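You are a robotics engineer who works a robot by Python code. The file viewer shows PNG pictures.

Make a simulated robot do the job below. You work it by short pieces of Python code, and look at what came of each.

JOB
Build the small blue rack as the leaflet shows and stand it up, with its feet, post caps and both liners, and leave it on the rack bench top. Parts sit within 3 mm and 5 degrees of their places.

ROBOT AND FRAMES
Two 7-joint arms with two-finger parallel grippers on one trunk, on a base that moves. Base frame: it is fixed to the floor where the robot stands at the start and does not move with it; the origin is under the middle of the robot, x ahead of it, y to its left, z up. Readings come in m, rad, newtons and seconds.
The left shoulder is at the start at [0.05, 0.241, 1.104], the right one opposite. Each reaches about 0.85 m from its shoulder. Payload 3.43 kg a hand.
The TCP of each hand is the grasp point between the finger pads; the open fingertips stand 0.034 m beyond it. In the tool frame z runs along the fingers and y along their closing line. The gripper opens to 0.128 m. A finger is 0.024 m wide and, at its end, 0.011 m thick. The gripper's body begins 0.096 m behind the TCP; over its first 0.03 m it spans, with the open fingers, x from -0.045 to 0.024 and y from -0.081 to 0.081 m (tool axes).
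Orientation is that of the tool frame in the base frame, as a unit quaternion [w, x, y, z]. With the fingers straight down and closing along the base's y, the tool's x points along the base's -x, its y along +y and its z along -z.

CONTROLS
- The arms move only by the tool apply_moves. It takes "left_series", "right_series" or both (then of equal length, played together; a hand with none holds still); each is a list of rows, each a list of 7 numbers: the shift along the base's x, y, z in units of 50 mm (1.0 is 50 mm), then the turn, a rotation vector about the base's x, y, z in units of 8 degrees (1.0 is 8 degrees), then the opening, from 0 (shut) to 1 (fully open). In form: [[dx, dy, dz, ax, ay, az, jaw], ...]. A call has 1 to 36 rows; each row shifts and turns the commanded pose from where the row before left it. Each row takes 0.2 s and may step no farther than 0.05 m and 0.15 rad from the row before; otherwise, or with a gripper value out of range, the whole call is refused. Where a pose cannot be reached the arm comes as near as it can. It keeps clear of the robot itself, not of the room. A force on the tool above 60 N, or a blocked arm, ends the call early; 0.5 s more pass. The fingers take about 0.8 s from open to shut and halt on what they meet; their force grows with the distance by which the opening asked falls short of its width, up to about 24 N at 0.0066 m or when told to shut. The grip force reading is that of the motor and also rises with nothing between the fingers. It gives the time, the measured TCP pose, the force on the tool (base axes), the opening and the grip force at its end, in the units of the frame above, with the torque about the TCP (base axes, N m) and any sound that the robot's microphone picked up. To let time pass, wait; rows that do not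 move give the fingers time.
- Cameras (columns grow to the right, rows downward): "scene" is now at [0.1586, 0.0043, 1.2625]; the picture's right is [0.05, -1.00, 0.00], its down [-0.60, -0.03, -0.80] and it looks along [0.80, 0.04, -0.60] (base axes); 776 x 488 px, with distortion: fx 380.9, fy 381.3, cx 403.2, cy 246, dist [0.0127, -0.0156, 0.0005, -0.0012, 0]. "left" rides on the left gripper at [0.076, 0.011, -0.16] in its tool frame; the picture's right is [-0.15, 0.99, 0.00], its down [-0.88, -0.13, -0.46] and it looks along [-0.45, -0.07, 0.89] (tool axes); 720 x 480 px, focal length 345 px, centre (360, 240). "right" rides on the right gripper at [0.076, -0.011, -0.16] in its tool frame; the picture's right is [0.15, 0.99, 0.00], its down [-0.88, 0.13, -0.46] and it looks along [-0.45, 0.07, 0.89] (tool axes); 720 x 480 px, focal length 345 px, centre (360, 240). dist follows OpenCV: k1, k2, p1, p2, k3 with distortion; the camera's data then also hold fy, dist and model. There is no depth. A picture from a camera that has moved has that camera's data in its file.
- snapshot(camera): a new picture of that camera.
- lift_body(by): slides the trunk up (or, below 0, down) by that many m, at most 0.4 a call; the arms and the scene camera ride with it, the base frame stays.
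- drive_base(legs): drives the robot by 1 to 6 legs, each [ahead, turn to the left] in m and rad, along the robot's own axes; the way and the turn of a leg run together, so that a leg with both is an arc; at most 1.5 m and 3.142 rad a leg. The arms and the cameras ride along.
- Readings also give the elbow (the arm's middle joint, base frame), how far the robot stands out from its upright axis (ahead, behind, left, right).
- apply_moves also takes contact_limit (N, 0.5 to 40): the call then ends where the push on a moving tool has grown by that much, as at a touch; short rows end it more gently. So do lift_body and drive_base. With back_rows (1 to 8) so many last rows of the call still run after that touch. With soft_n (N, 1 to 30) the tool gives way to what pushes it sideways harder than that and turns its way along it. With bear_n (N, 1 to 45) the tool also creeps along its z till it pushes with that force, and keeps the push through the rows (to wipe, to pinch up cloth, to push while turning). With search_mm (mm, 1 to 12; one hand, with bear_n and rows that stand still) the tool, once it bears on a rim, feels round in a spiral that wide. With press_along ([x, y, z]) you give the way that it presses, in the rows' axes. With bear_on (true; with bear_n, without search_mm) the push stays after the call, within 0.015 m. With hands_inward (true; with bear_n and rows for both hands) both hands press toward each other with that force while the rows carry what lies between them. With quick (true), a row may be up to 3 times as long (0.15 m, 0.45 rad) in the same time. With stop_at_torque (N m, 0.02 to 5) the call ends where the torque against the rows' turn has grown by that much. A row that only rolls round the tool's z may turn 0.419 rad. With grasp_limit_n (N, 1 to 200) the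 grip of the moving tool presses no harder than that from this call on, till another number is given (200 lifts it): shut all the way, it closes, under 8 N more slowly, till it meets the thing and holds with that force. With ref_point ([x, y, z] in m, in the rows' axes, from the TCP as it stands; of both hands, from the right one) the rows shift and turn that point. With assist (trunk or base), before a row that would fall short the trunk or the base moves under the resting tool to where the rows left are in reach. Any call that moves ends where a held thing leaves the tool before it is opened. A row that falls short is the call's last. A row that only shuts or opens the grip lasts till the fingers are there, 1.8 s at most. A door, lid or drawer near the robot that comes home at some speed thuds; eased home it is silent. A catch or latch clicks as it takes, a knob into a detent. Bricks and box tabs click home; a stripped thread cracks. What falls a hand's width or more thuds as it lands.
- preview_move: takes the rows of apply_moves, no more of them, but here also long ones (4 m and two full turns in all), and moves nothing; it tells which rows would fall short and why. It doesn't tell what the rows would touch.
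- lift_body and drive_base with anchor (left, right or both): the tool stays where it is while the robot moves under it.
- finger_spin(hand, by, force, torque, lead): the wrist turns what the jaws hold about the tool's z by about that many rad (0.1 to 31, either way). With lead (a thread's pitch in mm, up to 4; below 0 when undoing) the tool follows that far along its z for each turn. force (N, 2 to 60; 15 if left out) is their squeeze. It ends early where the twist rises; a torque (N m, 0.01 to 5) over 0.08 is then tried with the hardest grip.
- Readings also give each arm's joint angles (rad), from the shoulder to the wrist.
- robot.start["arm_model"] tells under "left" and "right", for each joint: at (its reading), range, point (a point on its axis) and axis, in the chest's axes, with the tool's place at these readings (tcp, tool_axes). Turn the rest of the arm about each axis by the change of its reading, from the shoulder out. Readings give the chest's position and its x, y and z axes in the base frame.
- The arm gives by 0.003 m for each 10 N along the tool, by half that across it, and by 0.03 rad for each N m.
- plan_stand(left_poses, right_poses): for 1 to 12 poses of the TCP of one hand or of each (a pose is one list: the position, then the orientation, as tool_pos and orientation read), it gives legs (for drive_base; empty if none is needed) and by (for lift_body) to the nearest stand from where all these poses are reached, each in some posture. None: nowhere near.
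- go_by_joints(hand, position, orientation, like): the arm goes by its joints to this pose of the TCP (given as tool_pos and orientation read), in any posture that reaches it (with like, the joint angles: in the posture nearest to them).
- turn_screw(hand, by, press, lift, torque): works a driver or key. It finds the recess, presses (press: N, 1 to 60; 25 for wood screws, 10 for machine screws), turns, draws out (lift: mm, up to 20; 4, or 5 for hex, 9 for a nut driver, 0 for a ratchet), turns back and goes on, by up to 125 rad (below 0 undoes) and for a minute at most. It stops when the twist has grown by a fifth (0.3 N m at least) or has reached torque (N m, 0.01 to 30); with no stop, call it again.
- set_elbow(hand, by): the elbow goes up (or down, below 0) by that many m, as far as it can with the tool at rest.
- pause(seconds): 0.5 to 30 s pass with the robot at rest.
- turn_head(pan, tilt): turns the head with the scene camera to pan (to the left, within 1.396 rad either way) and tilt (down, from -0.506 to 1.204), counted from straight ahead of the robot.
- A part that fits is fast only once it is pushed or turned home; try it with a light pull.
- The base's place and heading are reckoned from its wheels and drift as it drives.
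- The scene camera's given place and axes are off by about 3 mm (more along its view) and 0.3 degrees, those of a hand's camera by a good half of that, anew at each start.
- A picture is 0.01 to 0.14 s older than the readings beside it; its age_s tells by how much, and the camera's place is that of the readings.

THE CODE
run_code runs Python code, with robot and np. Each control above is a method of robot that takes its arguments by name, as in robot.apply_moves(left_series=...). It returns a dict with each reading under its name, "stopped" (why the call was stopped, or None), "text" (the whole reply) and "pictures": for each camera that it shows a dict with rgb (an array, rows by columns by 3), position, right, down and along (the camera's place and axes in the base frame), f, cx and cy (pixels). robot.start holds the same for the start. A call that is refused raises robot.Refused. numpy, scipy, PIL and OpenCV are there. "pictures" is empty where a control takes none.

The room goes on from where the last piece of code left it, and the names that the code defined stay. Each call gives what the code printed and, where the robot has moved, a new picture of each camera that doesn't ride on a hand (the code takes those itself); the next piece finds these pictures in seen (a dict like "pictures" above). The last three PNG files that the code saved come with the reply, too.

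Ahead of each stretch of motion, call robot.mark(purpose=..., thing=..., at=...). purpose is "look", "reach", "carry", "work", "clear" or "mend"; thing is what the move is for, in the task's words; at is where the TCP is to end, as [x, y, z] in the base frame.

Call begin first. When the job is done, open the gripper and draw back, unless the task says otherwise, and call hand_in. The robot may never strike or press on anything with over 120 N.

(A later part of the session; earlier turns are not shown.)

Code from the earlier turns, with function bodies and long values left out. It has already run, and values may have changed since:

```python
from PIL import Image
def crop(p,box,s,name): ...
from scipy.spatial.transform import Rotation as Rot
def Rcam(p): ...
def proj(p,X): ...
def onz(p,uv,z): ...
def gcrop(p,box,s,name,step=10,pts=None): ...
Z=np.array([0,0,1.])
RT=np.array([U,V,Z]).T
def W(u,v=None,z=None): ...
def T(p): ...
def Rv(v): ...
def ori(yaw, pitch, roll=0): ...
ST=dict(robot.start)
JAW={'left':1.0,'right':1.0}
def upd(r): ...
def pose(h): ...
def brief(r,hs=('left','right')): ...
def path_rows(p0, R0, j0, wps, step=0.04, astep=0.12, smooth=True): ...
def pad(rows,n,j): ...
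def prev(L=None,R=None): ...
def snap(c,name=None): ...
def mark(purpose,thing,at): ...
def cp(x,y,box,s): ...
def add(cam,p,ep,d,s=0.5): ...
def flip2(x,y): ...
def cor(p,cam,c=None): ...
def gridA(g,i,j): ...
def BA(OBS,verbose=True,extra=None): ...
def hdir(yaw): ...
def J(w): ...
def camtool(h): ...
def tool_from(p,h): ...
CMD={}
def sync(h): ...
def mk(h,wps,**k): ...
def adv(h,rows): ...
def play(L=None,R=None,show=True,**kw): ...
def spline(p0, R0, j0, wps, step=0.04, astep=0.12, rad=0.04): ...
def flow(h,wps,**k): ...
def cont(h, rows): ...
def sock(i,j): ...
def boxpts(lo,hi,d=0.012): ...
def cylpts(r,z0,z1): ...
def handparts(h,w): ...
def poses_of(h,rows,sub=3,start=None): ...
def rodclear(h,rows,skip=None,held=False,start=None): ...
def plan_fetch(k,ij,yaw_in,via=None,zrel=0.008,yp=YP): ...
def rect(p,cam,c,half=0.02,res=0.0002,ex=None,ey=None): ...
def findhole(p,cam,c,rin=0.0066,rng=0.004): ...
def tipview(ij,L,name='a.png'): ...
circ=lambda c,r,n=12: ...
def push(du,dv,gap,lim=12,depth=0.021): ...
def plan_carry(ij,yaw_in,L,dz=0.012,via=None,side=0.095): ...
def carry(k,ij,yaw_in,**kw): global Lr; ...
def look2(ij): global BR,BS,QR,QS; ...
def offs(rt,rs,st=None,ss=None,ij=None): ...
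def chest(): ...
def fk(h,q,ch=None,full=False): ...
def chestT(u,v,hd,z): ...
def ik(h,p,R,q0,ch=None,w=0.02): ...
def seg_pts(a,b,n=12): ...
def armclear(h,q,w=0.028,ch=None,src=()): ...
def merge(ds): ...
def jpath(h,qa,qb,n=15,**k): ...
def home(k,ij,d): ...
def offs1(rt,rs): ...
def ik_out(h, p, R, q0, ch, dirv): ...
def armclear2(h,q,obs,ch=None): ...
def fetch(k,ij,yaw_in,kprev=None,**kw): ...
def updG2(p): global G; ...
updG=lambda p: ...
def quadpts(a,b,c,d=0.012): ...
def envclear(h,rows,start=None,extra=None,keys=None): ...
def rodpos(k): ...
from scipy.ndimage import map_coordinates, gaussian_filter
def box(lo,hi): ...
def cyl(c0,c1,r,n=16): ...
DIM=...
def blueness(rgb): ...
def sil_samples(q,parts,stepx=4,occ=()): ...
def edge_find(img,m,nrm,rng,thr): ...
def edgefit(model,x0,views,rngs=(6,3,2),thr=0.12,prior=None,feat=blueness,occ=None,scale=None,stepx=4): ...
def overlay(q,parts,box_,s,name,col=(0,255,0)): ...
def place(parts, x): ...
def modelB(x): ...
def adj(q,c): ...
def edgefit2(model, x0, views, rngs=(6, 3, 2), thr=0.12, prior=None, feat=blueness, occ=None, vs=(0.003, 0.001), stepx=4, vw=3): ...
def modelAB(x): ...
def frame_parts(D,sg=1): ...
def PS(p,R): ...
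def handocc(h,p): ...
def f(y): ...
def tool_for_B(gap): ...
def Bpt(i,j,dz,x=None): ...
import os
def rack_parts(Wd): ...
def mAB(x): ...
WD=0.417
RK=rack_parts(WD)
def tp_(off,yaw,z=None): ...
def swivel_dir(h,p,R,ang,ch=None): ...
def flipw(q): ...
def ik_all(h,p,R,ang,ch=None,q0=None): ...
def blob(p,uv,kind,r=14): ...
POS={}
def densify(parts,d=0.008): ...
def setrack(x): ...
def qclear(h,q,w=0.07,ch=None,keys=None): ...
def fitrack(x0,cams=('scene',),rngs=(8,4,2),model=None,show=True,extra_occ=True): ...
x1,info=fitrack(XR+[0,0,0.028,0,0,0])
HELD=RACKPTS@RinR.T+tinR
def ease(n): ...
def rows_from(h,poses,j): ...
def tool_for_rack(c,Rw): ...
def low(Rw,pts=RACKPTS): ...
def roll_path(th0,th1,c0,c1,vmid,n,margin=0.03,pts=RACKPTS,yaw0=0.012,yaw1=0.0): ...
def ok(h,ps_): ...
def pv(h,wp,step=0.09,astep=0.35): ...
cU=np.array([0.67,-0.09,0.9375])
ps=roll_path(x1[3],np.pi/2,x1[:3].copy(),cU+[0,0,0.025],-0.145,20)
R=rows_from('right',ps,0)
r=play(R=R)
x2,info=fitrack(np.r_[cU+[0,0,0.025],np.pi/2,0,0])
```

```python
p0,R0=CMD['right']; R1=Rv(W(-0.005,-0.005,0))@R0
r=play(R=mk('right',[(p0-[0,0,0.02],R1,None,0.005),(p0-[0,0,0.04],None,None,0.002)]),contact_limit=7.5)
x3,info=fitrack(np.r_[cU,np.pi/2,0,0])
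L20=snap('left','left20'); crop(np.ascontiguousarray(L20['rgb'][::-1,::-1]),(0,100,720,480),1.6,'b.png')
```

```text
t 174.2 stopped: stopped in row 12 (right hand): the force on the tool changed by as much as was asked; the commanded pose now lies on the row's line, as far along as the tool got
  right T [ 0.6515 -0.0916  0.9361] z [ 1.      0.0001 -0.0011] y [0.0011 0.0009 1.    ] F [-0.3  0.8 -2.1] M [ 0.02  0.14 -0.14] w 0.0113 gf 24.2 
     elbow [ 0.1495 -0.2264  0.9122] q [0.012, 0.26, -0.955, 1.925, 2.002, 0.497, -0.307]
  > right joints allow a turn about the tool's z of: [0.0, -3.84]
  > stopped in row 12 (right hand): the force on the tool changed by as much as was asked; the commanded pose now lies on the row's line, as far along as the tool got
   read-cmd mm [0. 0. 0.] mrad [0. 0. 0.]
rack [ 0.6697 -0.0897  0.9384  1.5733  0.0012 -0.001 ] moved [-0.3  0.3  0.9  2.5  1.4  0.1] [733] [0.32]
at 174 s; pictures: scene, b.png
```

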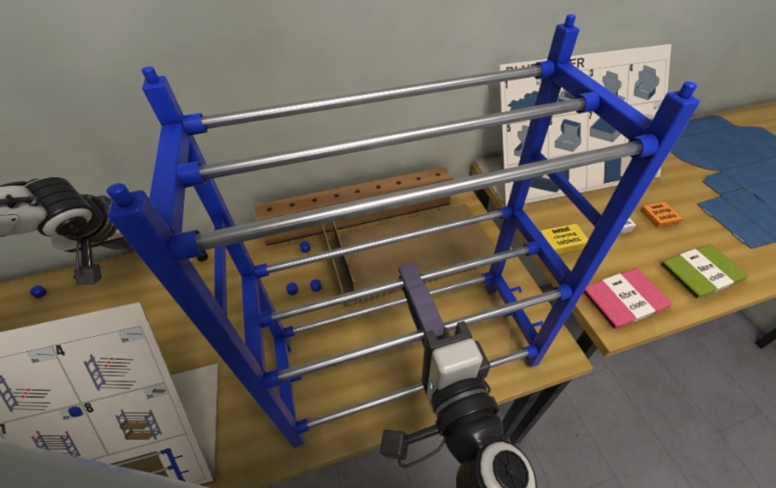

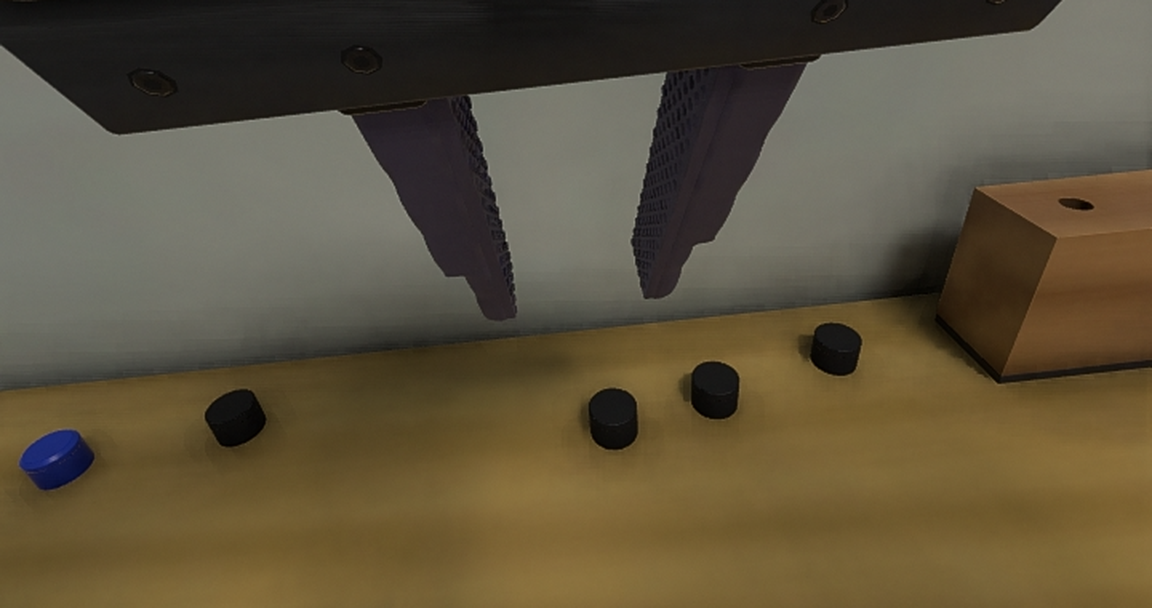

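```python
ZT=0.7035
def darkness(rgb):
    f=gaussian_filter(rgb.astype(np.float32).max(2),0.5); return -f/np.float32(120)
cL=cor(L20,'left')
def fl16(x,y): return (719-(x/1.6-0.5),479-(100+y/1.6-0.5))
for k,uv in{'f3':(613,418),'f2':(715,389),'f1':(836,348),'f4':(235,417),'c4':(57,459)}.items(): POS[k]=onz(cL,fl16(*uv),0.711); print(k,T(POS[k]))
fk_=['f1','f2','f3','f4']
def mfeet(x): return [cyl(W(x[2+2*i],x[3+2*i],ZT),W(x[2+2*i],x[3+2*i],ZT+x[1]),x[0],24) for i in range(4)]
x0=np.r_[0.0095,0.016,np.ravel([T(POS[k])[:2] for k in fk_])]
xf,info=edgefit(mfeet,x0,[cL],rngs=(4,2,2),feat=darkness,thr=0.15,stepx=2); print(xf,info['n'],info['med'])
for i,k in enumerate(fk_): POS[k]=W(xf[2+2*i],xf[3+2*i],ZT)
FR,FH=xf[:2]
def mcap(x): return [cyl(W(x[2],x[3],ZT),W(x[2],x[3],ZT+x[1]),x[0],24)]
xc,info=edgefit(mcap,np.r_[0.0105,0.015,T(POS['c4'])[:2]],[cL],rngs=(4,2,2),stepx=2); print(xc,info['n'],info['med'])
overlay(cL,mfeet(xf)+mcap(xc),(170,60,720,200),2.6,'a.png')
```

```text
f3 [1.029  0.3243 0.711 ]
f2 [1.04   0.2717 0.711 ]
f1 [1.059  0.2011 0.711 ]
f4 [1.0562 0.5155 0.711 ]
c4 [1.0413 0.5939 0.711 ]
[0.0114 0.0162 1.0579 0.202  1.039  0.2722 1.0283 0.3242 1.0552 0.5141] [162] [0.09]
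[0.0109 0.0156 1.0411 0.5934] [52] [0.1]
at 174 s; pictures: a.png
```

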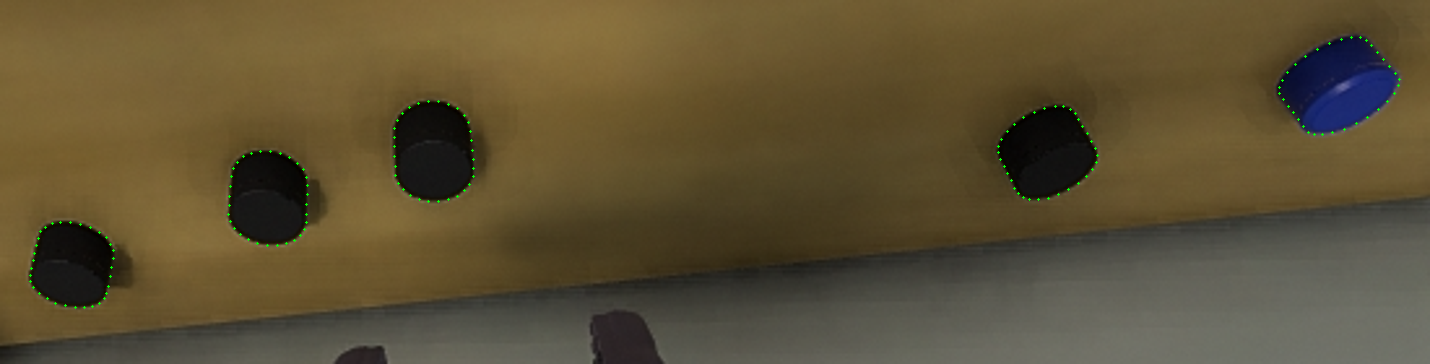

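```python
XU=x3.copy(); setrack(XU)
def resync(h,k=0.7):
    p,R=pose(h); c,C=CMD[h]; CMD[h]=(c+k*(p-c),Rv(k*Rot.from_matrix(R@C.T).as_rotvec())@C)
PF=56
def small_grasp(k,yaw,pt=None):
    pt=PF if pt is None else pt; a=np.radians(pt)
    drop=0.034*np.sin(a)+0.012*np.cos(a); fw=0.034*np.cos(a)-0.012*np.sin(a)
    return np.r_[POS[k][:2],ZT+0.002+drop]-(fw+0.002)*hdir(yaw),ori(yaw,pt)
def refit(k,p,cam='left'):
    q=cor(p,cam); foot=k[0]=='f'; r_,h_=(FR,FH) if foot else (0.0107,0.0152)
    m=lambda x:[cyl(W(x[0],x[1],ZT),W(x[0],x[1],ZT+h_),r_,24)]
    x,info=edgefit(m,T(POS[k])[:2],[q],rngs=(8,4,2),feat=darkness if foot else blueness,thr=0.12,stepx=2,occ=[handocc(cam,p)])
    print(k,'shift mm',((x-T(POS[k])[:2])*1000).round(1),info['n'],info['med']); POS[k]=W(x[0],x[1],ZT); return q,m(x)
resync('left')
g,Rf=small_grasp('f3',3)
mark("reach","foot",g)
r=play(L=flow('left',[(g+[0,0,0.022],Rf,J(0.038))],step=0.025))
p=snap('left'); q,m=refit('f3',p); overlay(q,m,(260,80,460,260),4,'a.png')
print(qclear('left',ST['left_joint angles'],0.038))
```

```text
t 176.0 stopped: None
  left T [1.0192 0.3242 0.7628] z [ 0.5604  0.0245 -0.8279] y [-0.0489  0.9988 -0.0035] F [-0.4  0.2  0.4] M [-0.03  0.    0.01] w 0.0374 gf 0.0 
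     elbow [0.6748 0.3987 1.158 ] q [1.293, 1.018, -2.135, 1.03, 1.129, -0.379, 1.155]
  > left joints allow a turn about the tool's z of: [4.363, -2.094]
   read-cmd mm [2.  0.6 0.4] mrad [-3.4 -2.2 -3.4]
f3 shift mm [-3.4 -0. ] [58] [0.29]
{'wall': (0.047, 'fing'), 'leaflet': (0.06, 'fore')}
at 176 s; pictures: scene, a.png
```

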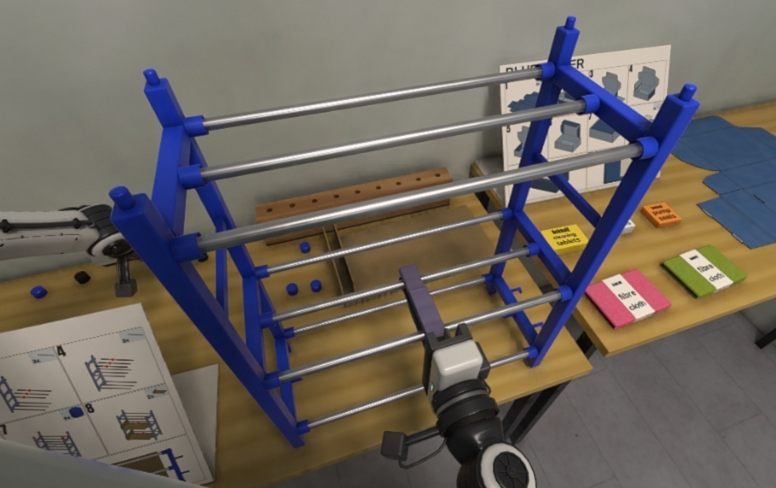

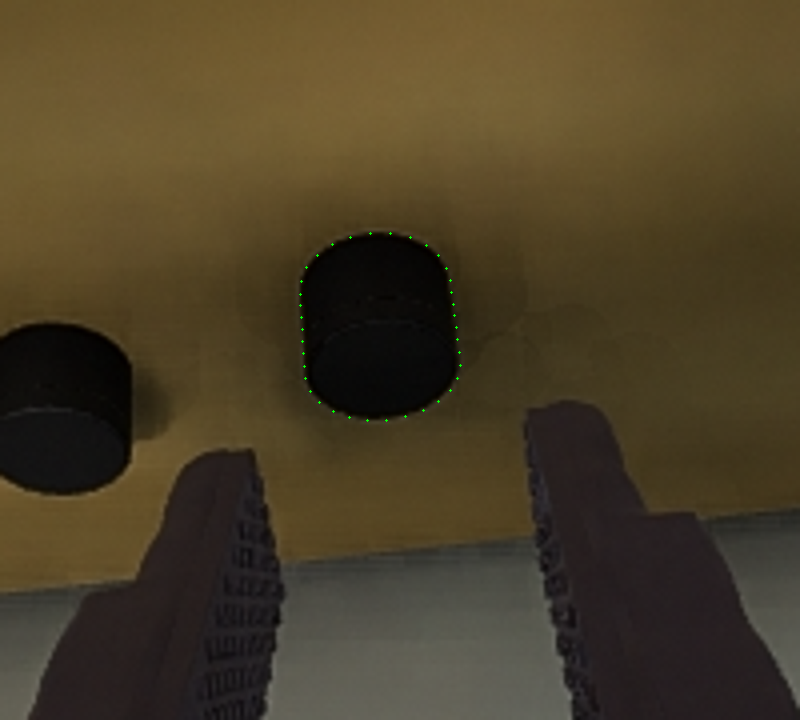

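```python
def grab(k,yaw,pt=None):
    g,Rf=small_grasp(k,yaw,pt); e=pose('left')[0]-CMD['left'][0]
    r=play(L=mk('left',[(g-0.7*e,None,None,0.005)]),contact_limit=4,show=False)
    if r['stopped']: print('touched',pose('left')[0][2]); play(L=mk('left',[(CMD['left'][0]+[0,0,0.0015],None,None)]),show=False)
    r=play(L=mk('left',[(None,None,0)]))
    return r
r=grab('f3',3)
p=snap('left'); GP=pose('left'); Pg=p
gcrop(p,(300,120,420,240),6,'a.png')
```

```text
t 178.4 stopped: None
  left T [1.0143 0.3247 0.7398] z [ 0.5604  0.0264 -0.8278] y [-0.0495  0.9988 -0.0016] F [-0.3  0.2 -0.4] M [-0.   -0.01  0.03] w 0.0219 gf 23.6 
     elbow [0.6795 0.389  1.147 ] q [1.222, 0.979, -2.119, 0.976, 1.096, -0.339, 1.204]
  > left joints allow a turn about the tool's z of: [4.538, -2.094]
   read-cmd mm [ 1.9  1.6 -0.3] mrad [-1.5 -2.3 -2.8]
at 178 s; pictures: scene, a.png
```

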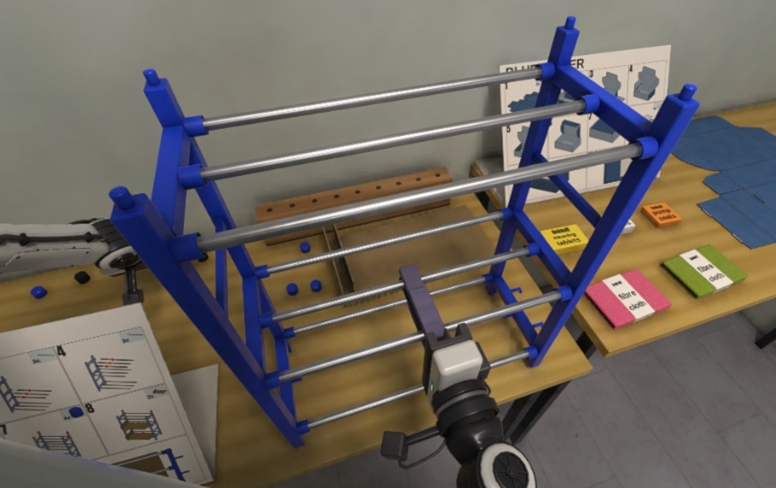

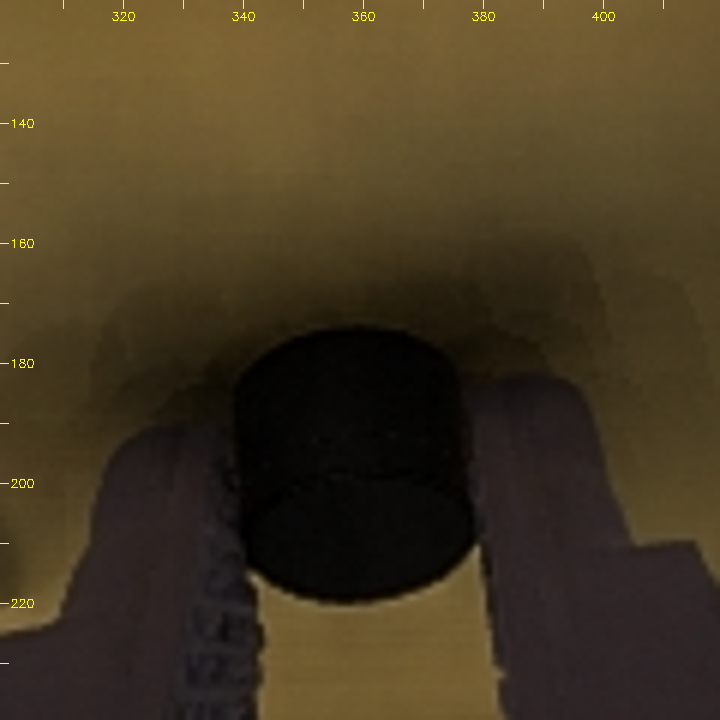

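```python
def inhand(k,p):
    q=cor(p,'left'); foot=k[0]=='f'; r_,h_=(FR,FH) if foot else (0.0107,0.0152)
    tp,Rt=tool_from(p,'left')
    # the part is centred between the fingers: only its place along the heading is free
    hd=Rt[:,2].copy(); hd[2]=0; hd/=np.linalg.norm(hd); lat=np.cross(Z,hd)
    base=np.r_[tp[:2],ZT]
    m=lambda x:[cyl(base+x[0]*hd+x[1]*lat,base+x[0]*hd+x[1]*lat+h_*Z,r_,24)]
    x,info=edgefit(m,[0.011,0],[q],rngs=(8,4,2),feat=darkness if foot else blueness,thr=0.08,stepx=1.5)
    c=base+x[0]*hd+x[1]*lat; print('in hand fw,lat,down',(x*1000).round(1),round((tp[2]-ZT)*1000,1),info['n'],info['med'])
    return Rt.T@(c-tp),Rt.T@Z
FIN,FAX=inhand('f3',Pg)
def spig(x,side,a,end):  # side: -1 A, +1 B ; a: -1/+1 across ; end 'foot'/'top' -> tip centre
    b=DIM['d1']+DIM['e1']+DIM['gl'] if end=='foot' else -(DIM['d2']+DIM['e2']+DIM['gl'])
    return W(x[:3]+Rv(x[3:6])@np.array([a*0.082,b,side*WD/2]))
def over(tip,yaw,gap):
    Rt=ori(yaw,PF); ax=Rt@FAX; c=np.cross(ax,Z); Rt=Rv(c)@Rt
    return tip+[0,0,gap]-Rt@FIN,Rt
tipB=spig(XU,1,1,'foot'); e,Re=over(tipB,-56,0.010); print(T(tipB),T(e))
p0=CMD['left'][0]
L1=flow('left',[(p0+[0,0,0.04],None,None),(W(0.985,0.31,0.95),None,None),(W(0.94,0.27,1.16),ori(-8,PF),None),(W(0.87,0.15,1.30),ori(-25,PF),None),(W(0.81,-0.05,1.31),ori(-42,PF),None)],rad=0.04)
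L2=spline(*cont('left',L1),[(e+[0,0,0.025],Re,None),(e,None,None)],step=0.03,rad=0.015)
print(envclear('left',L1+L2)); r=prev(L=L1+L2); assert r['text'].startswith('every')
mark("carry","foot",e-[0,0,0.02]); r=play(L=L1)
qn=np.array(ST['left_joint angles']); print(qclear('left',qn,0.022))
pts=fk('left',qn,full=True)[2]; d=pts[3]-(pts[1]+pts[5])/2; print('elbow dir',T(d/np.linalg.norm(d)))
qq,e1,e2=ik('left',e-[0,0,0.02],Re,qn); print(qq,qclear('left',qq,0.022),T(fk('left',qq,full=True)[2][3]))
```

```text
in hand fw,lat,down [11. -1.] 35.3 [85] [0.17]
[ 0.7521 -0.2989  1.2221] [ 0.7468 -0.2893  1.2674]
{'wall': (0.054, 'fing'), 'table': (0.022, 'fing'), 'leaflet': (0.055, 'cam'), 'rack': (0.01, 'fing')}
31 rows: every row is in reach
t 183.2 stopped: None
  left T [ 0.8102 -0.0485  1.3126] z [ 0.4124 -0.3773 -0.8292] y [ 0.6684  0.7437 -0.0059] F [0.6 0.1 0.1] M [ 0.01 -0.    0.  ] w 0.0219 gf 23.6 
     elbow [0.6672 0.3062 1.3763] q [2.238, 0.653, -1.58, 1.491, 1.717, -1.524, 0.661]
  > left joints allow a turn about the tool's z of: [3.665, -2.269]
   read-cmd mm [0.2 1.5 2.6] mrad [-4.2  4.2  0.9]
{}
elbow dir [0.5609 0.8246 0.0736]
[ 2.0508  0.0084 -1.5888  0.956   1.6811 -1.3149  0.5326] {'rack': (0.002, 'fing')} [0.6373 0.1065 1.3583]
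at 183 s; pictures: scene
```

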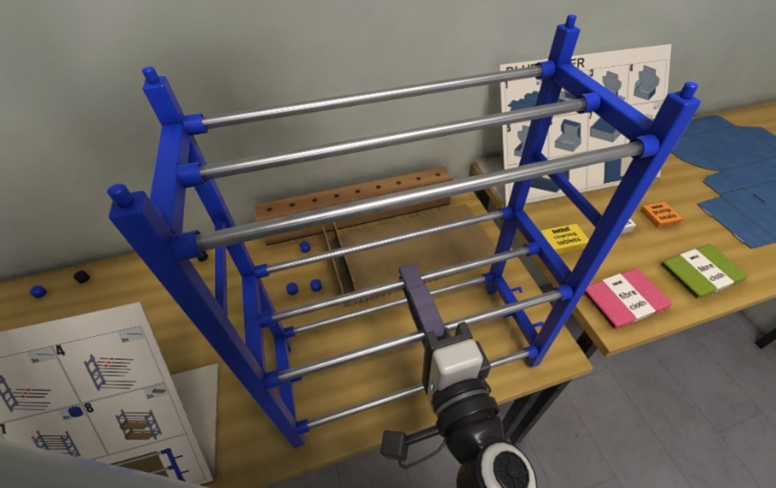

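```python
r=play(L=L2)
r=upd(robot.turn_head(pan=0.2,tilt=0.62))
def postparts(tip,Rw):
    # spigot and post end under a tip; Rw: rack axes with y up along the spigot
    ps=[cyl([0,-DIM['gl'],0],[0,0,0],DIM['gr'],24),box([-DIM['pw']/2,-DIM['gl']-0.036,-DIM['pt']/2],[DIM['pw']/2,-DIM['gl'],DIM['pt']/2])]
    return [Pp@Rw.T+tip for Pp in ps]
def align(tip,kind,Rw,name='a.png',cams=('left','scene')):
    pl=snap('left'); pics=[pl if c=='left' else snap(c) for c in cams]; vs=[cor(p,c) for p,c in zip(pics,cams)]
    tp,Rt=tool_from(pl,'left'); r_,h_=(FR,FH) if kind=='foot' else (0.0107,0.0152)
    c0=tp+Rt@FIN; ax=Rt@FAX
    part=lambda d:[cyl(c0+W(d),c0+W(d)+h_*ax,r_,24)]
    oc=handocc('left',pl)
    xs,i1=edgefit(lambda d:postparts(tip+W(d),Rw),np.zeros(3),vs,rngs=(8,4,2),stepx=1.5,occ=[oc+part(np.zeros(3))]*len(vs),prior=lambda d:d/np.array([0.004,0.004,0.001]))
    xp,i2=edgefit(part,np.zeros(3),vs,rngs=(6,3,2),stepx=1.5,feat=darkness if kind=='foot' else blueness,thr=0.08,occ=[[]]+[oc[:2]]*(len(vs)-1),prior=lambda d:d/np.array([0.003,0.003,0.001]))
    d=T(c0+W(xp)-tip-W(xs))*1000
    print('spigot shift',(xs*1000).round(1),i1['n'],i1['med'],'part shift',(xp*1000).round(1),i2['n'],i2['med'],'=> part-spigot',d.round(1))
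    ims=[]
    for q in vs:
        c=proj(q,tip+[0,0,0.005]); hw=int(0.04*q['f']/((tip-q['position'])@Rcam(q)[:,2])); bx=(int(c[0])-hw,int(c[1])-hw,int(c[0])+hw,int(c[1])+hw)
        overlay(q,postparts(tip+W(xs),Rw)+part(xp),bx,640/(2*hw),'t.png'); ims.append(np.array(Image.open('t.png').resize((640,640))))
    os.remove('t.png'); Image.fromarray(np.hstack(ims)).save(name)
    return d,xs
RwU=RT@Rv(XU[3:6])
d,xs=align(tipB,'foot',RwU)
```

```text
t 185.6 stopped: None
  left T [ 0.7459 -0.288   1.2665] z [ 0.3181 -0.4668 -0.8252] y [0.8283 0.5602 0.0024] F [-0.1  2.  -0.1] M [-0.02  0.02  0.02] w 0.0219 gf 24.2 
     elbow [0.6291 0.1064 1.365 ] q [2.073, -0.005, -1.571, 0.906, 1.693, -1.344, 0.501]
  > left joints allow a turn about the tool's z of: [3.491, -2.443]
   read-cmd mm [-0.9  1.3 -0.9] mrad [-4.3 -5.9  1.3]
spigot shift [-3.2  0.6 -0.4] [90, 59] [0.36, 0.55] part shift [ 0.9 -1.7 -1.3] [84, 8] [0.21, 0.3] => part-spigot [ 6.2 -2.1  7.8]
at 187 s; pictures: scene, a.png
```

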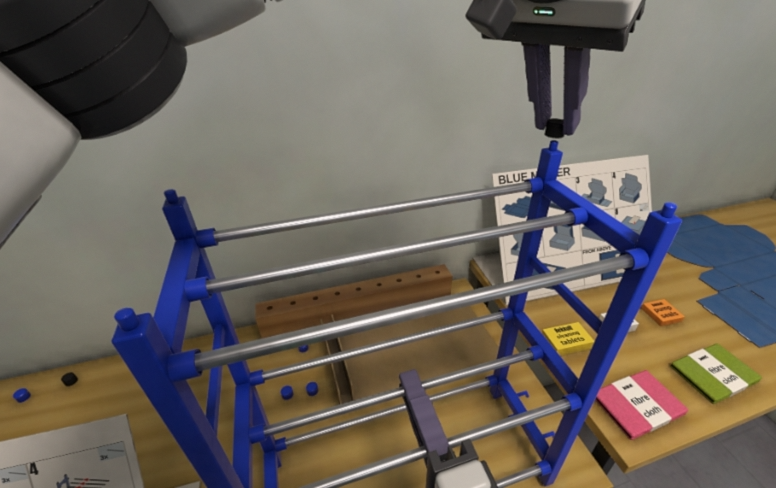

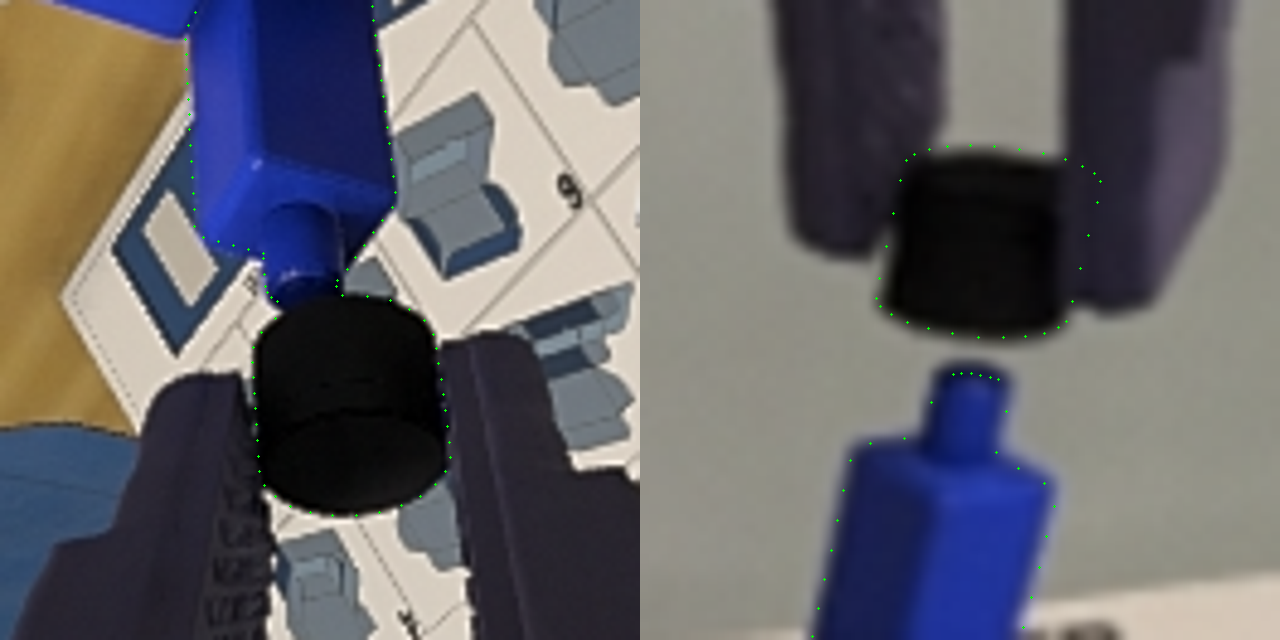

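```python
def align(tip,kind,Rw,name='a.png',cams=('left','scene'),init=None):
    pl=snap('left'); pics=[pl if c=='left' else snap(c) for c in cams]; vs=[cor(p,c) for p,c in zip(pics,cams)]
    tp,Rt=tool_from(pl,'left'); r_,h_=(FR,FH) if kind=='foot' else (0.0107,0.0152)
    c0=tp+Rt@FIN; ax=Rt@FAX; oc=handocc('left',pl); A=[];b=[];ims=[]
    for vi,q in enumerate(vs):
        dv=tip-q['position']; dv/=np.linalg.norm(dv); e1=np.cross(dv,Z); e1/=np.linalg.norm(e1); e2=np.cross(e1,dv); E=np.array([e1,e2]).T
        part=lambda d:[cyl(c0+E@d,c0+E@d+h_*ax,r_,24)]
        post=lambda d:postparts(tip+E@d,Rw)
        xp,i2=edgefit(part,np.zeros(2),[q],rngs=(6,3,2) if vi==0 else (4,2,2),stepx=1.0,feat=darkness if kind=='foot' else blueness,thr=0.08,occ=[[] if vi==0 else oc[:2]] if 0 else None,prior=lambda d:d/0.004)
        xs,i1=edgefit(post,np.zeros(2),[q],rngs=(8,4,2),stepx=1.0,occ=[part(xp)],prior=lambda d:d/0.004)
        rel=E.T@(c0-tip)+xp-xs; A.append(E.T); b.append(rel)
        print(cams[vi],'az/el',np.degrees([np.arctan2(*T(dv)[[1,0]]),np.arcsin(dv[2])]).round(0),'part',(xp*1000).round(1),i2['n'],i2['med'],'spigot',(xs*1000).round(1),i1['n'],i1['med'],'rel right,up',(rel*1000).round(1))
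        c=proj(q,tip+[0,0,0.005]); hw=int(0.035*q['f']/((tip-q['position'])@Rcam(q)[:,2])); bx=(int(c[0])-hw,int(c[1])-hw,int(c[0])+hw,int(c[1])+hw)
        overlay(q,post(xs)+part(xp),bx,640/(2*hw),'t.png'); ims.append(np.array(Image.open('t.png').resize((640,640))))
    os.remove('t.png'); Image.fromarray(np.hstack(ims)).save(name)
    A.append(Z[None]*0.35); b.append([0.35*(c0-tip)[2]])
    A=np.vstack(A); b=np.concatenate(b); d=np.linalg.lstsq(A,b,rcond=None)[0]
    print('part-spigot',(T(d)*1000).round(1),'res',((A@d-b)*1000).round(1),'by readings',(T(c0-tip)*1000).round(1))
    return T(d)*1000
d=align(tipB,'foot',RwU)
```

```text
left az/el [-60. -39.] part [-0.   0.1] [129] [0.25] spigot [ 2.4 -1.8] [128] [0.38] rel right,up [-4.3  9.2]
scene az/el [-40. -19.] part [ 1.2 -1.2] [48] [0.23] spigot [ 1.6 -1.1] [88] [0.56] rel right,up [-1.9  8.5]
part-spigot [ 6.5 -2.9  7. ] res [ 0.1 -0.1 -0.1  0.3 -0.6] by readings [2.1 0.2 8.7]
at 187 s; pictures: a.png
```

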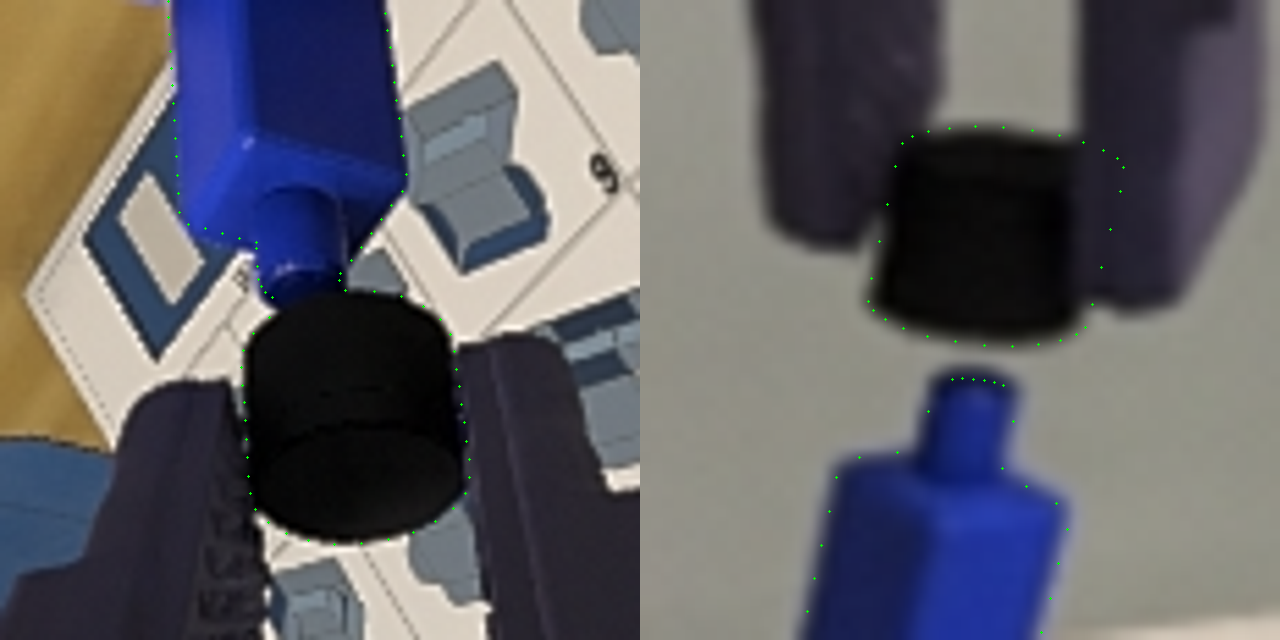

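```python
p0=CMD['left'][0]
r=play(L=mk('left',[(p0+W(-0.0062,0.0024,-0.003),None,None,0.004)]))
d=align(tipB,'foot',RwU)
```

```text
t 188.2 stopped: None
  left T [ 0.7418 -0.2861  1.2637] z [ 0.3082 -0.4627 -0.8312] y [ 0.8285  0.5599 -0.0044] F [-0.6 -0.6 -0.5] M [ 0.01 -0.02  0.01] w 0.0219 gf 23.3 
     elbow [0.6309 0.1074 1.3641] q [2.072, 0.002, -1.567, 0.932, 1.693, -1.349, 0.522]
  > left joints allow a turn about the tool's z of: [3.491, -2.443]
   read-cmd mm [ 1.2  0.7 -0.7] mrad [0.8 5.8 0.9]
left az/el [-59. -38.] part [-0.   0.1] [132] [0.22] spigot [ 3.  -2.1] [118] [0.54] rel right,up [-0.3  4.6]
scene az/el [-40. -19.] part [ 0.4 -0.4] [50] [0.23] spigot [ 2.  -1.8] [82] [0.42] rel right,up [-0.2  5.5]
part-spigot [ 0.4 -0.1  5.7] res [ 0.  0. -0.  0. -0.] by readings [-4.   1.5  5.7]
at 188 s; pictures: scene, a.png
```

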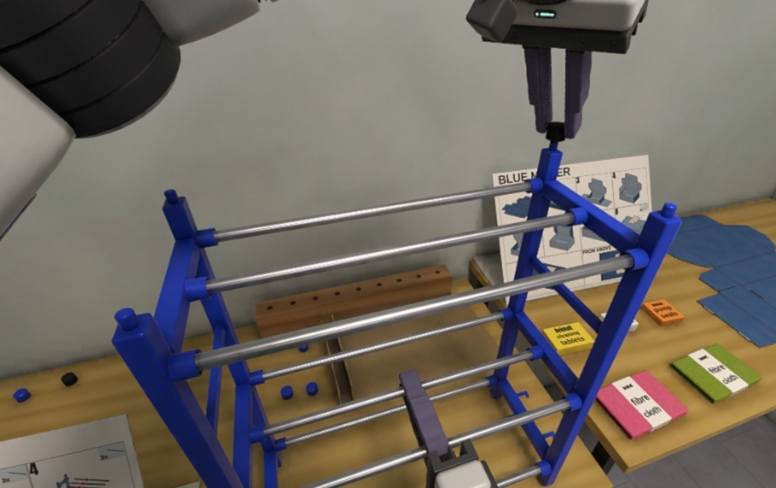

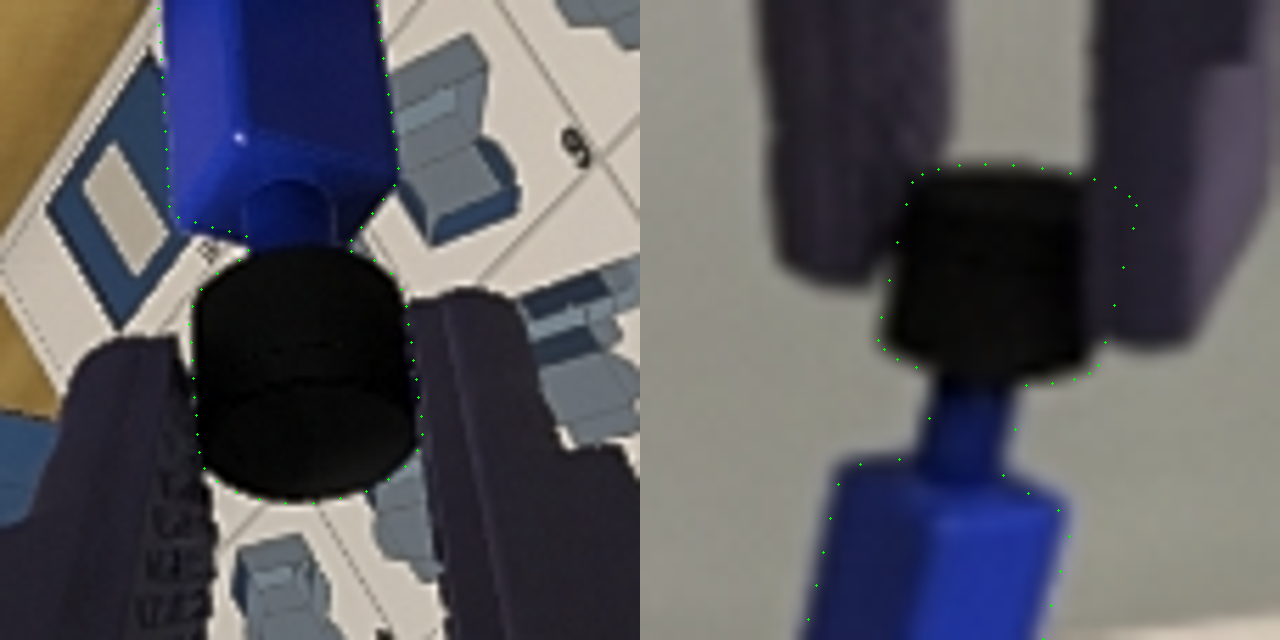

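```python
def pushL(d,thing,lim=12):
    p0=CMD['left'][0]; z0=pose('left')[0][2]; c=W(-d[0]/1000,-d[1]/1000,0); gap=d[2]/1000
    mark("work",thing,p0+c-[0,0,gap+0.01])
    r=play(L=mk('left',[(p0+c-[0,0,max(gap-0.003,0.001)],None,None,0.004),(p0+c-[0,0,gap+0.019],None,None,0.003)]),contact_limit=lim)
    print('went on by mm',round((z0-pose('left')[0][2]-gap)*1000,1),'right F',T(ST['right_ft_force']).round(1))
    return r
r=pushL(d,"foot")
pl=snap('left'); ps_=snap('scene')
a=np.array(Image.fromarray(pl['rgb']).crop((300,120,420,240)).resize((600,600),Image.BICUBIC)); c=proj(cor(ps_,'scene'),tipB).astype(int)
b=np.array(Image.fromarray(ps_['rgb']).crop((c[0]-30,c[1]-30,c[0]+30,c[1]+30)).resize((600,600),Image.BICUBIC)); Image.fromarray(np.hstack([a,b])).save('a.png')
```

```text
t 190.7 stopped: stopped in row 9 (left hand): the force on the tool changed by as much as was asked; the commanded pose now lies on the row's line, as far along as the tool got
  left T [ 0.7414 -0.2862  1.2503] z [ 0.3141 -0.4675 -0.8263] y [ 0.8268  0.5625 -0.0039] F [-0.  -0.7  1.4] M [-0.01 -0.02 -0.04] w 0.0219 gf 23.7 
     elbow [0.6355 0.109  1.359 ] q [2.049, 0.03, -1.569, 1.0, 1.66, -1.323, 0.564]
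  > left joints allow a turn about the tool's z of: [3.491, -2.443]
  > heard: snap
  > stopped in row 9 (left hand): the force on the tool changed by as much as was asked; the commanded pose now lies on the row's line, as far along as the tool got
   read-cmd mm [0. 0. 0.] mrad [0. 0. 0.]
went on by mm 7.7 right F [ 0.   0.3 -3.2]
at 191 s; pictures: scene, a.png
```

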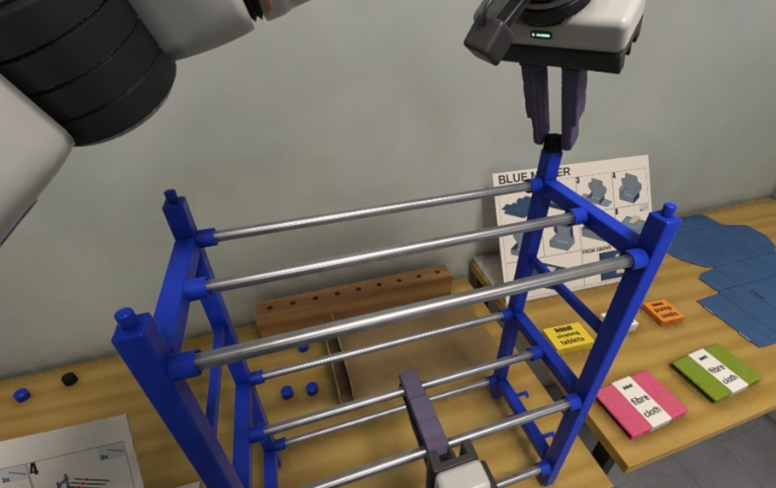

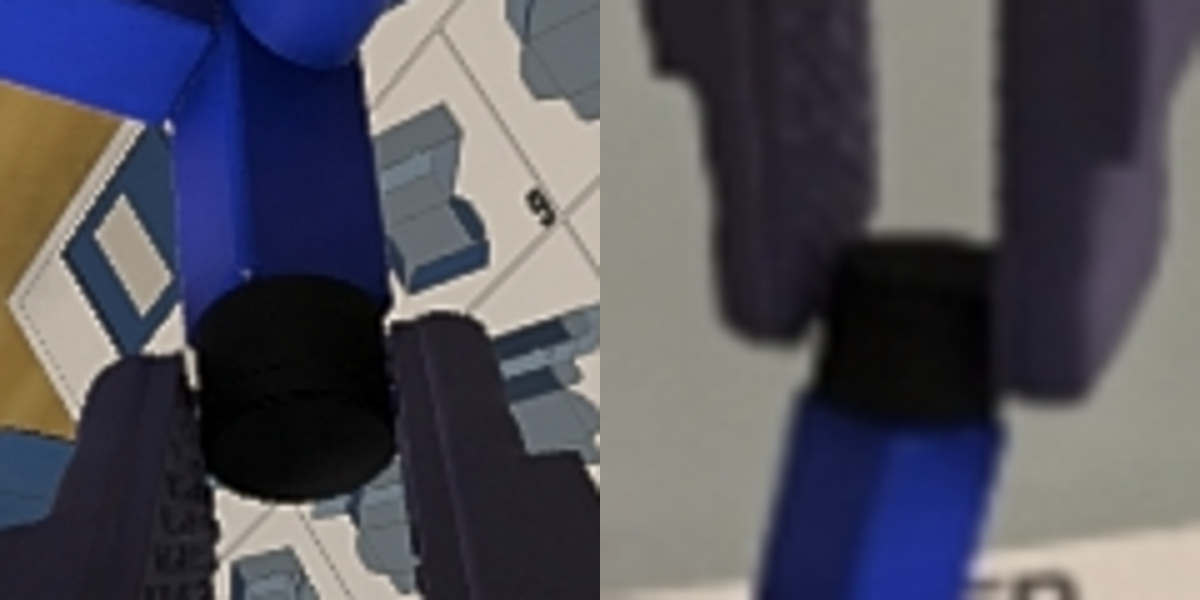

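```python
def armcheck(h,rows,every=2,w=0.03,keys=None):
    q=np.array(ST[h+'_joint angles']); ds=[]
    for p,R,j in poses_of(h,rows,sub=1)[::every]:
        q,e1,e2=ik(h,p,R,q,w=0.05); c=qclear(h,q,w,keys=keys); ds.append({k+':'+v[1]:v for k,v in c.items() if v[1] in('fore','elbow','upper')})
    return merge(ds)
def go_small(k,yaw,thing,via,pt=None,clear=True,chk=True):
    p0=CMD['left'][0]
    clr=mk('left',[(None,None,J(0.036)),(p0+[0,0,0.03],None,None,0.015)]) if clear else []
    g,Rf=small_grasp(k,yaw,pt)
    st=cont('left',clr) if clear else (*CMD['left'],JAW['left'])
    L=spline(*st,via+[(g+W(-0.01,0,0.08),Rf,J(0.038)),(g+[0,0,0.022],Rf,None)],rad=0.04)
    c=envclear('left',L,start=st); print(c)
    t=robot.preview_move(left_series=clr+L+path_rows(*cont('left',clr+L),[(g,None,None)]))['text'] if len(clr+L)<36 else pv('left',[(p0+[0,0,0.03],None,None)]+via+[(g+W(-0.01,0,0.08),Rf,None),(g,Rf,None)]); print(t)
    assert t.startswith('every') or t=='ok'
    if clear: mark("clear",thing,p0+[0,0,0.03]); play(L=clr,show=False)
    mark("reach",thing,g); r=play(L=L); assert not r['stopped']
    print(qclear('left',ST['left_joint angles'],0.038))
    p=snap('left'); q,m=refit(k,p); overlay(q,m,(260,80,460,260),3,'b.png')
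def take_small(k,yaw,pt=None):
    global FIN,FAX
    r=grab(k,yaw,pt); assert 0.018<ST['left_gripper_width']<0.024
    FIN,FAX=inhand(k,snap('left'))
def bring_small(tip,yaw,thing,via,Rw,kind,off=(0,0,0),gap=0.007):
    e,Re=over(tip+W(off),yaw,gap); p0=CMD['left'][0]
    wp=[(p0+[0,0,0.04],None,None)]+via+[(e+[0,0,0.03],Re,None)]
    L=flow('left',wp,rad=0.04); L+=path_rows(*cont('left',L),[(e,None,None,0.015)])
    print(envclear('left',L)); t=pv('left',wp+[(e-[0,0,0.022],None,None)]); print(t); assert t=='ok'
    mark("carry",thing,e-[0,0,gap+0.009]); r=play(L=L); assert not r['stopped']
    print(qclear('left',ST['left_joint angles'],0.022))
    return align(tip,kind,Rw)
UP=[(W(0.985,0.30,0.95),ori(0,PF),None),(W(0.94,0.27,1.16),ori(-8,PF),None),(W(0.87,0.15,1.30),ori(-25,PF),None)]
go_small('f2',0,"foot",[(W(0.81,-0.05,1.31),ori(-42,PF),None)]+UP[::-1])
take_small('f2',0)
tipB2=spig(XU,1,-1,'foot')
d=bring_small(tipB2,-75,"foot",UP+[(W(0.72,-0.10,1.31),ori(-55,PF),None)],RwU,'foot',off=(-0.003,0.001,0))
```

```text
{'rack': (0.03, 'fing'), 'wall': (0.038, 'fing'), 'leaflet': (0.065, 'cam'), 'table': (0.025, 'fing')}
every row is in reach
t 198.3 stopped: None
  left T [1.0276 0.2715 0.7616] z [ 0.5545 -0.0013 -0.8322] y [0.0027 1.     0.0002] F [-1.3 -0.6  1.3] M [-0.01  0.02  0.  ] w 0.0382 gf 0.1 
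     elbow [0.6852 0.3692 1.1482] q [1.264, 0.92, -2.059, 0.974, 1.161, -0.428, 1.086]
  > left joints allow a turn about the tool's z of: [4.189, -2.094]
   read-cmd mm [-0.4 -0.6 -0.8] mrad [ 0.2  5.7 -2.7]
{'wall': (0.038, 'fing'), 'block': (0.098, 'body'), 'leaflet': (0.065, 'fore')}
f2 shift mm [-2.1 -0.8] [58] [0.1]
t 200.4 stopped: None
  left T [1.0267 0.2737 0.7419] z [ 0.5545 -0.0013 -0.8322] y [0.0027 1.     0.0002] F [-0.4 -0.5 -0.1] M [0.01 0.02 0.01] w 0.0219 gf 24.2 
     elbow [0.6847 0.3596 1.1343] q [1.206, 0.885, -2.049, 0.913, 1.164, -0.387, 1.091]
  > left joints allow a turn about the tool's z of: [4.363, -2.094]
   read-cmd mm [0.5 1.8 0.9] mrad [ 0.2  5.7 -2.7]
in hand fw,lat,down [ 9.4 -1. ] 36.5 [87] [0.17]
{'wall': (0.041, 'fing'), 'table': (0.023, 'fing'), 'leaflet': (0.064, 'cam'), 'rack': (0.009, 'fing')}
ok
t 207.1 stopped: None
  left T [ 0.5834 -0.2884  1.2676] z [ 0.1415 -0.5361 -0.8322] y [0.9676 0.2525 0.0018] F [-0.5 -0.7 -0.1] M [ 0.02 -0.03  0.01] w 0.0219 gf 24.2 
     elbow [0.6255 0.1176 1.3849] q [2.143, 0.028, -1.473, 1.318, 1.785, -1.309, 0.588]
  > left joints allow a turn about the tool's z of: [3.491, -2.443]
   read-cmd mm [-0.3  0.3  1.7] mrad [-0.  -1.5 -6.5]
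{'rack': (0.012, 'fing')}
left az/el [-78. -40.] part [0.1 0. ] [131] [0.24] spigot [ 3.  -1.2] [131] [0.59] rel right,up [0.2 6.8]
scene az/el [-57. -24.] part [ 1.  -0.5] [69] [0.19] spigot [ 1.4 -1.5] [110] [0.57] rel right,up [1.7 7.9]
part-spigot [-0.2 -2.   7.8] res [ 0.4  0.4 -0.5 -0.2 -0.3] by readings [-3.3  1.1  8.8]
at 207 s; pictures: scene, b.png, a.png
```

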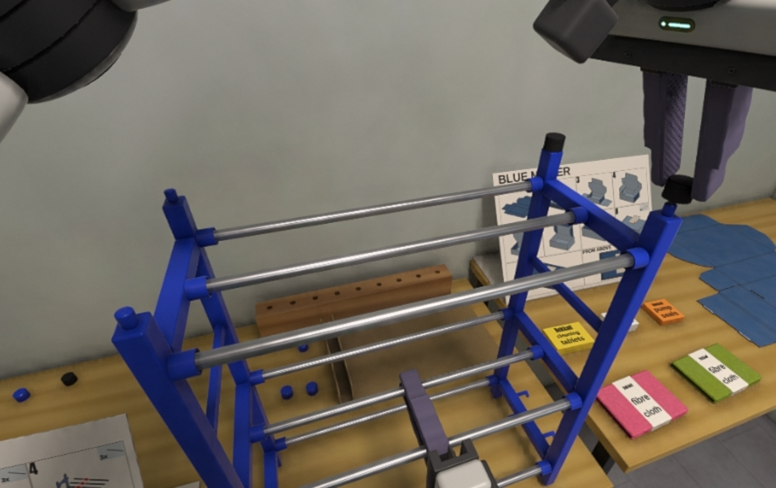

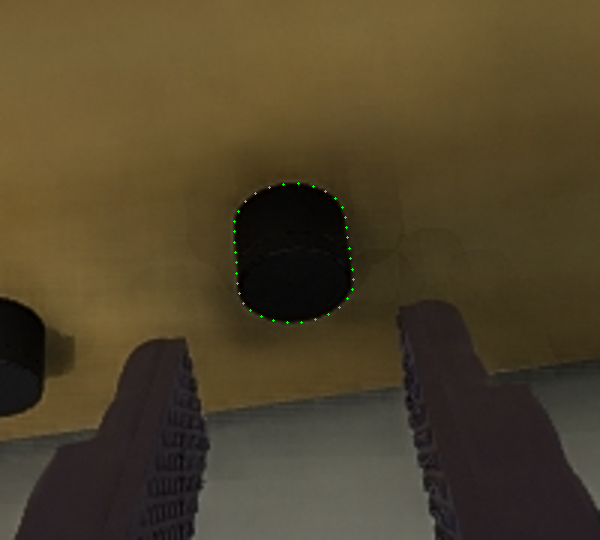

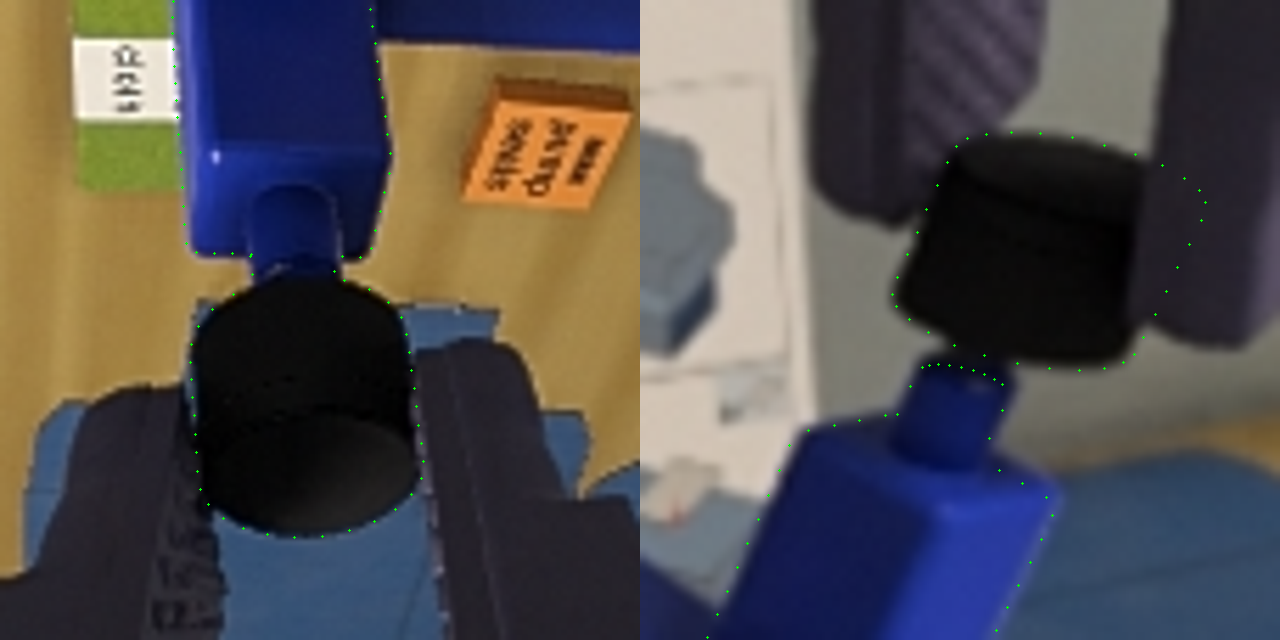

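```python
def postparts(tip,Rw):
    ps=[cyl([0,-0.011,0],[0,0,0],0.005,24),box([-0.0109,-0.047,-0.008],[0.0109,-0.011,0.008])]
    return [Pp@Rw.T+tip for Pp in ps]
d=align(tipB2,'foot',RwU)
r=pushL(d*[0.85,0.85,1],"foot"); assert 'snap' in r['text']
UP1=[(W(0.99,0.23,0.95),ori(-5,PF),None),(W(0.95,0.22,1.16),ori(-10,PF),None),(W(0.87,0.15,1.30),ori(-25,PF),None)]
go_small('f1',-5,"foot",[(W(0.72,-0.10,1.31),ori(-55,PF),None)]+UP1[::-1])
```

```text
left az/el [-78. -40.] part [0.1 0. ] [131] [0.24] spigot [ 3.6 -1.3] [116] [0.37] rel right,up [-0.5  6.9]
scene az/el [-57. -24.] part [ 1.  -0.5] [70] [0.19] spigot [ 0.5 -2. ] [86] [0.33] rel right,up [2.6 8.5]
part-spigot [ 0.3 -3.4  7.4] res [ 0.9  0.9 -1.  -0.6 -0.5] by readings [-3.3  1.1  8.8]
t 209.6 stopped: stopped in row 10 (left hand): the force on the tool changed by as much as was asked; the commanded pose now lies on the row's line, as far along as the tool got
  left T [ 0.5833 -0.2842  1.251 ] z [ 0.1401 -0.5407 -0.8295] y [ 0.9668  0.2555 -0.0032] F [-0.1  0.8  2.9] M [-0.06 -0.01  0.02] w 0.0216 gf 23.6 
     elbow [0.6336 0.1235 1.3794] q [2.114, 0.052, -1.482, 1.381, 1.752, -1.281, 0.627]
  > left joints allow a turn about the tool's z of: [3.491, -2.443]
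  > heard: snap
  > stopped in row 10 (left hand): the force on the tool changed by as much as was asked; the commanded pose now lies on the row's line, as far along as the tool got
   read-cmd mm [0. 0. 0.] mrad [0. 0. 0.]
went on by mm 9.2 right F [ 0.8 -1.  -2.9]
{'rack': (0.03, 'fing'), 'wall': (0.017, 'fing'), 'block': (0.038, 'fing'), 'table': (0.025, 'fing')}
every row is in reach
t 217.1 stopped: None
  left T [1.0442 0.2006 0.7638] z [ 0.5485 -0.0456 -0.8349] y [0.0875 0.9962 0.0031] F [-0.4 -0.2  0.9] M [-0.    0.04 -0.02] w 0.0428 gf 0.0 
     elbow [0.6953 0.3244 1.1328] q [1.236, 0.771, -1.96, 0.845, 1.255, -0.482, 0.911]
  > left joints allow a turn about the tool's z of: [4.014, -2.269]
   read-cmd mm [-2.6 -2.4  1.4] mrad [ 4.  10.3 -0.3]
{'wall': (0.019, 'fing'), 'block': (0.036, 'fing'), 'leaflet': (0.071, 'fore')}
f1 shift mm [-3.8  0.4] [59] [0.19]
at 217 s; pictures: scene, a.png, b.png
```

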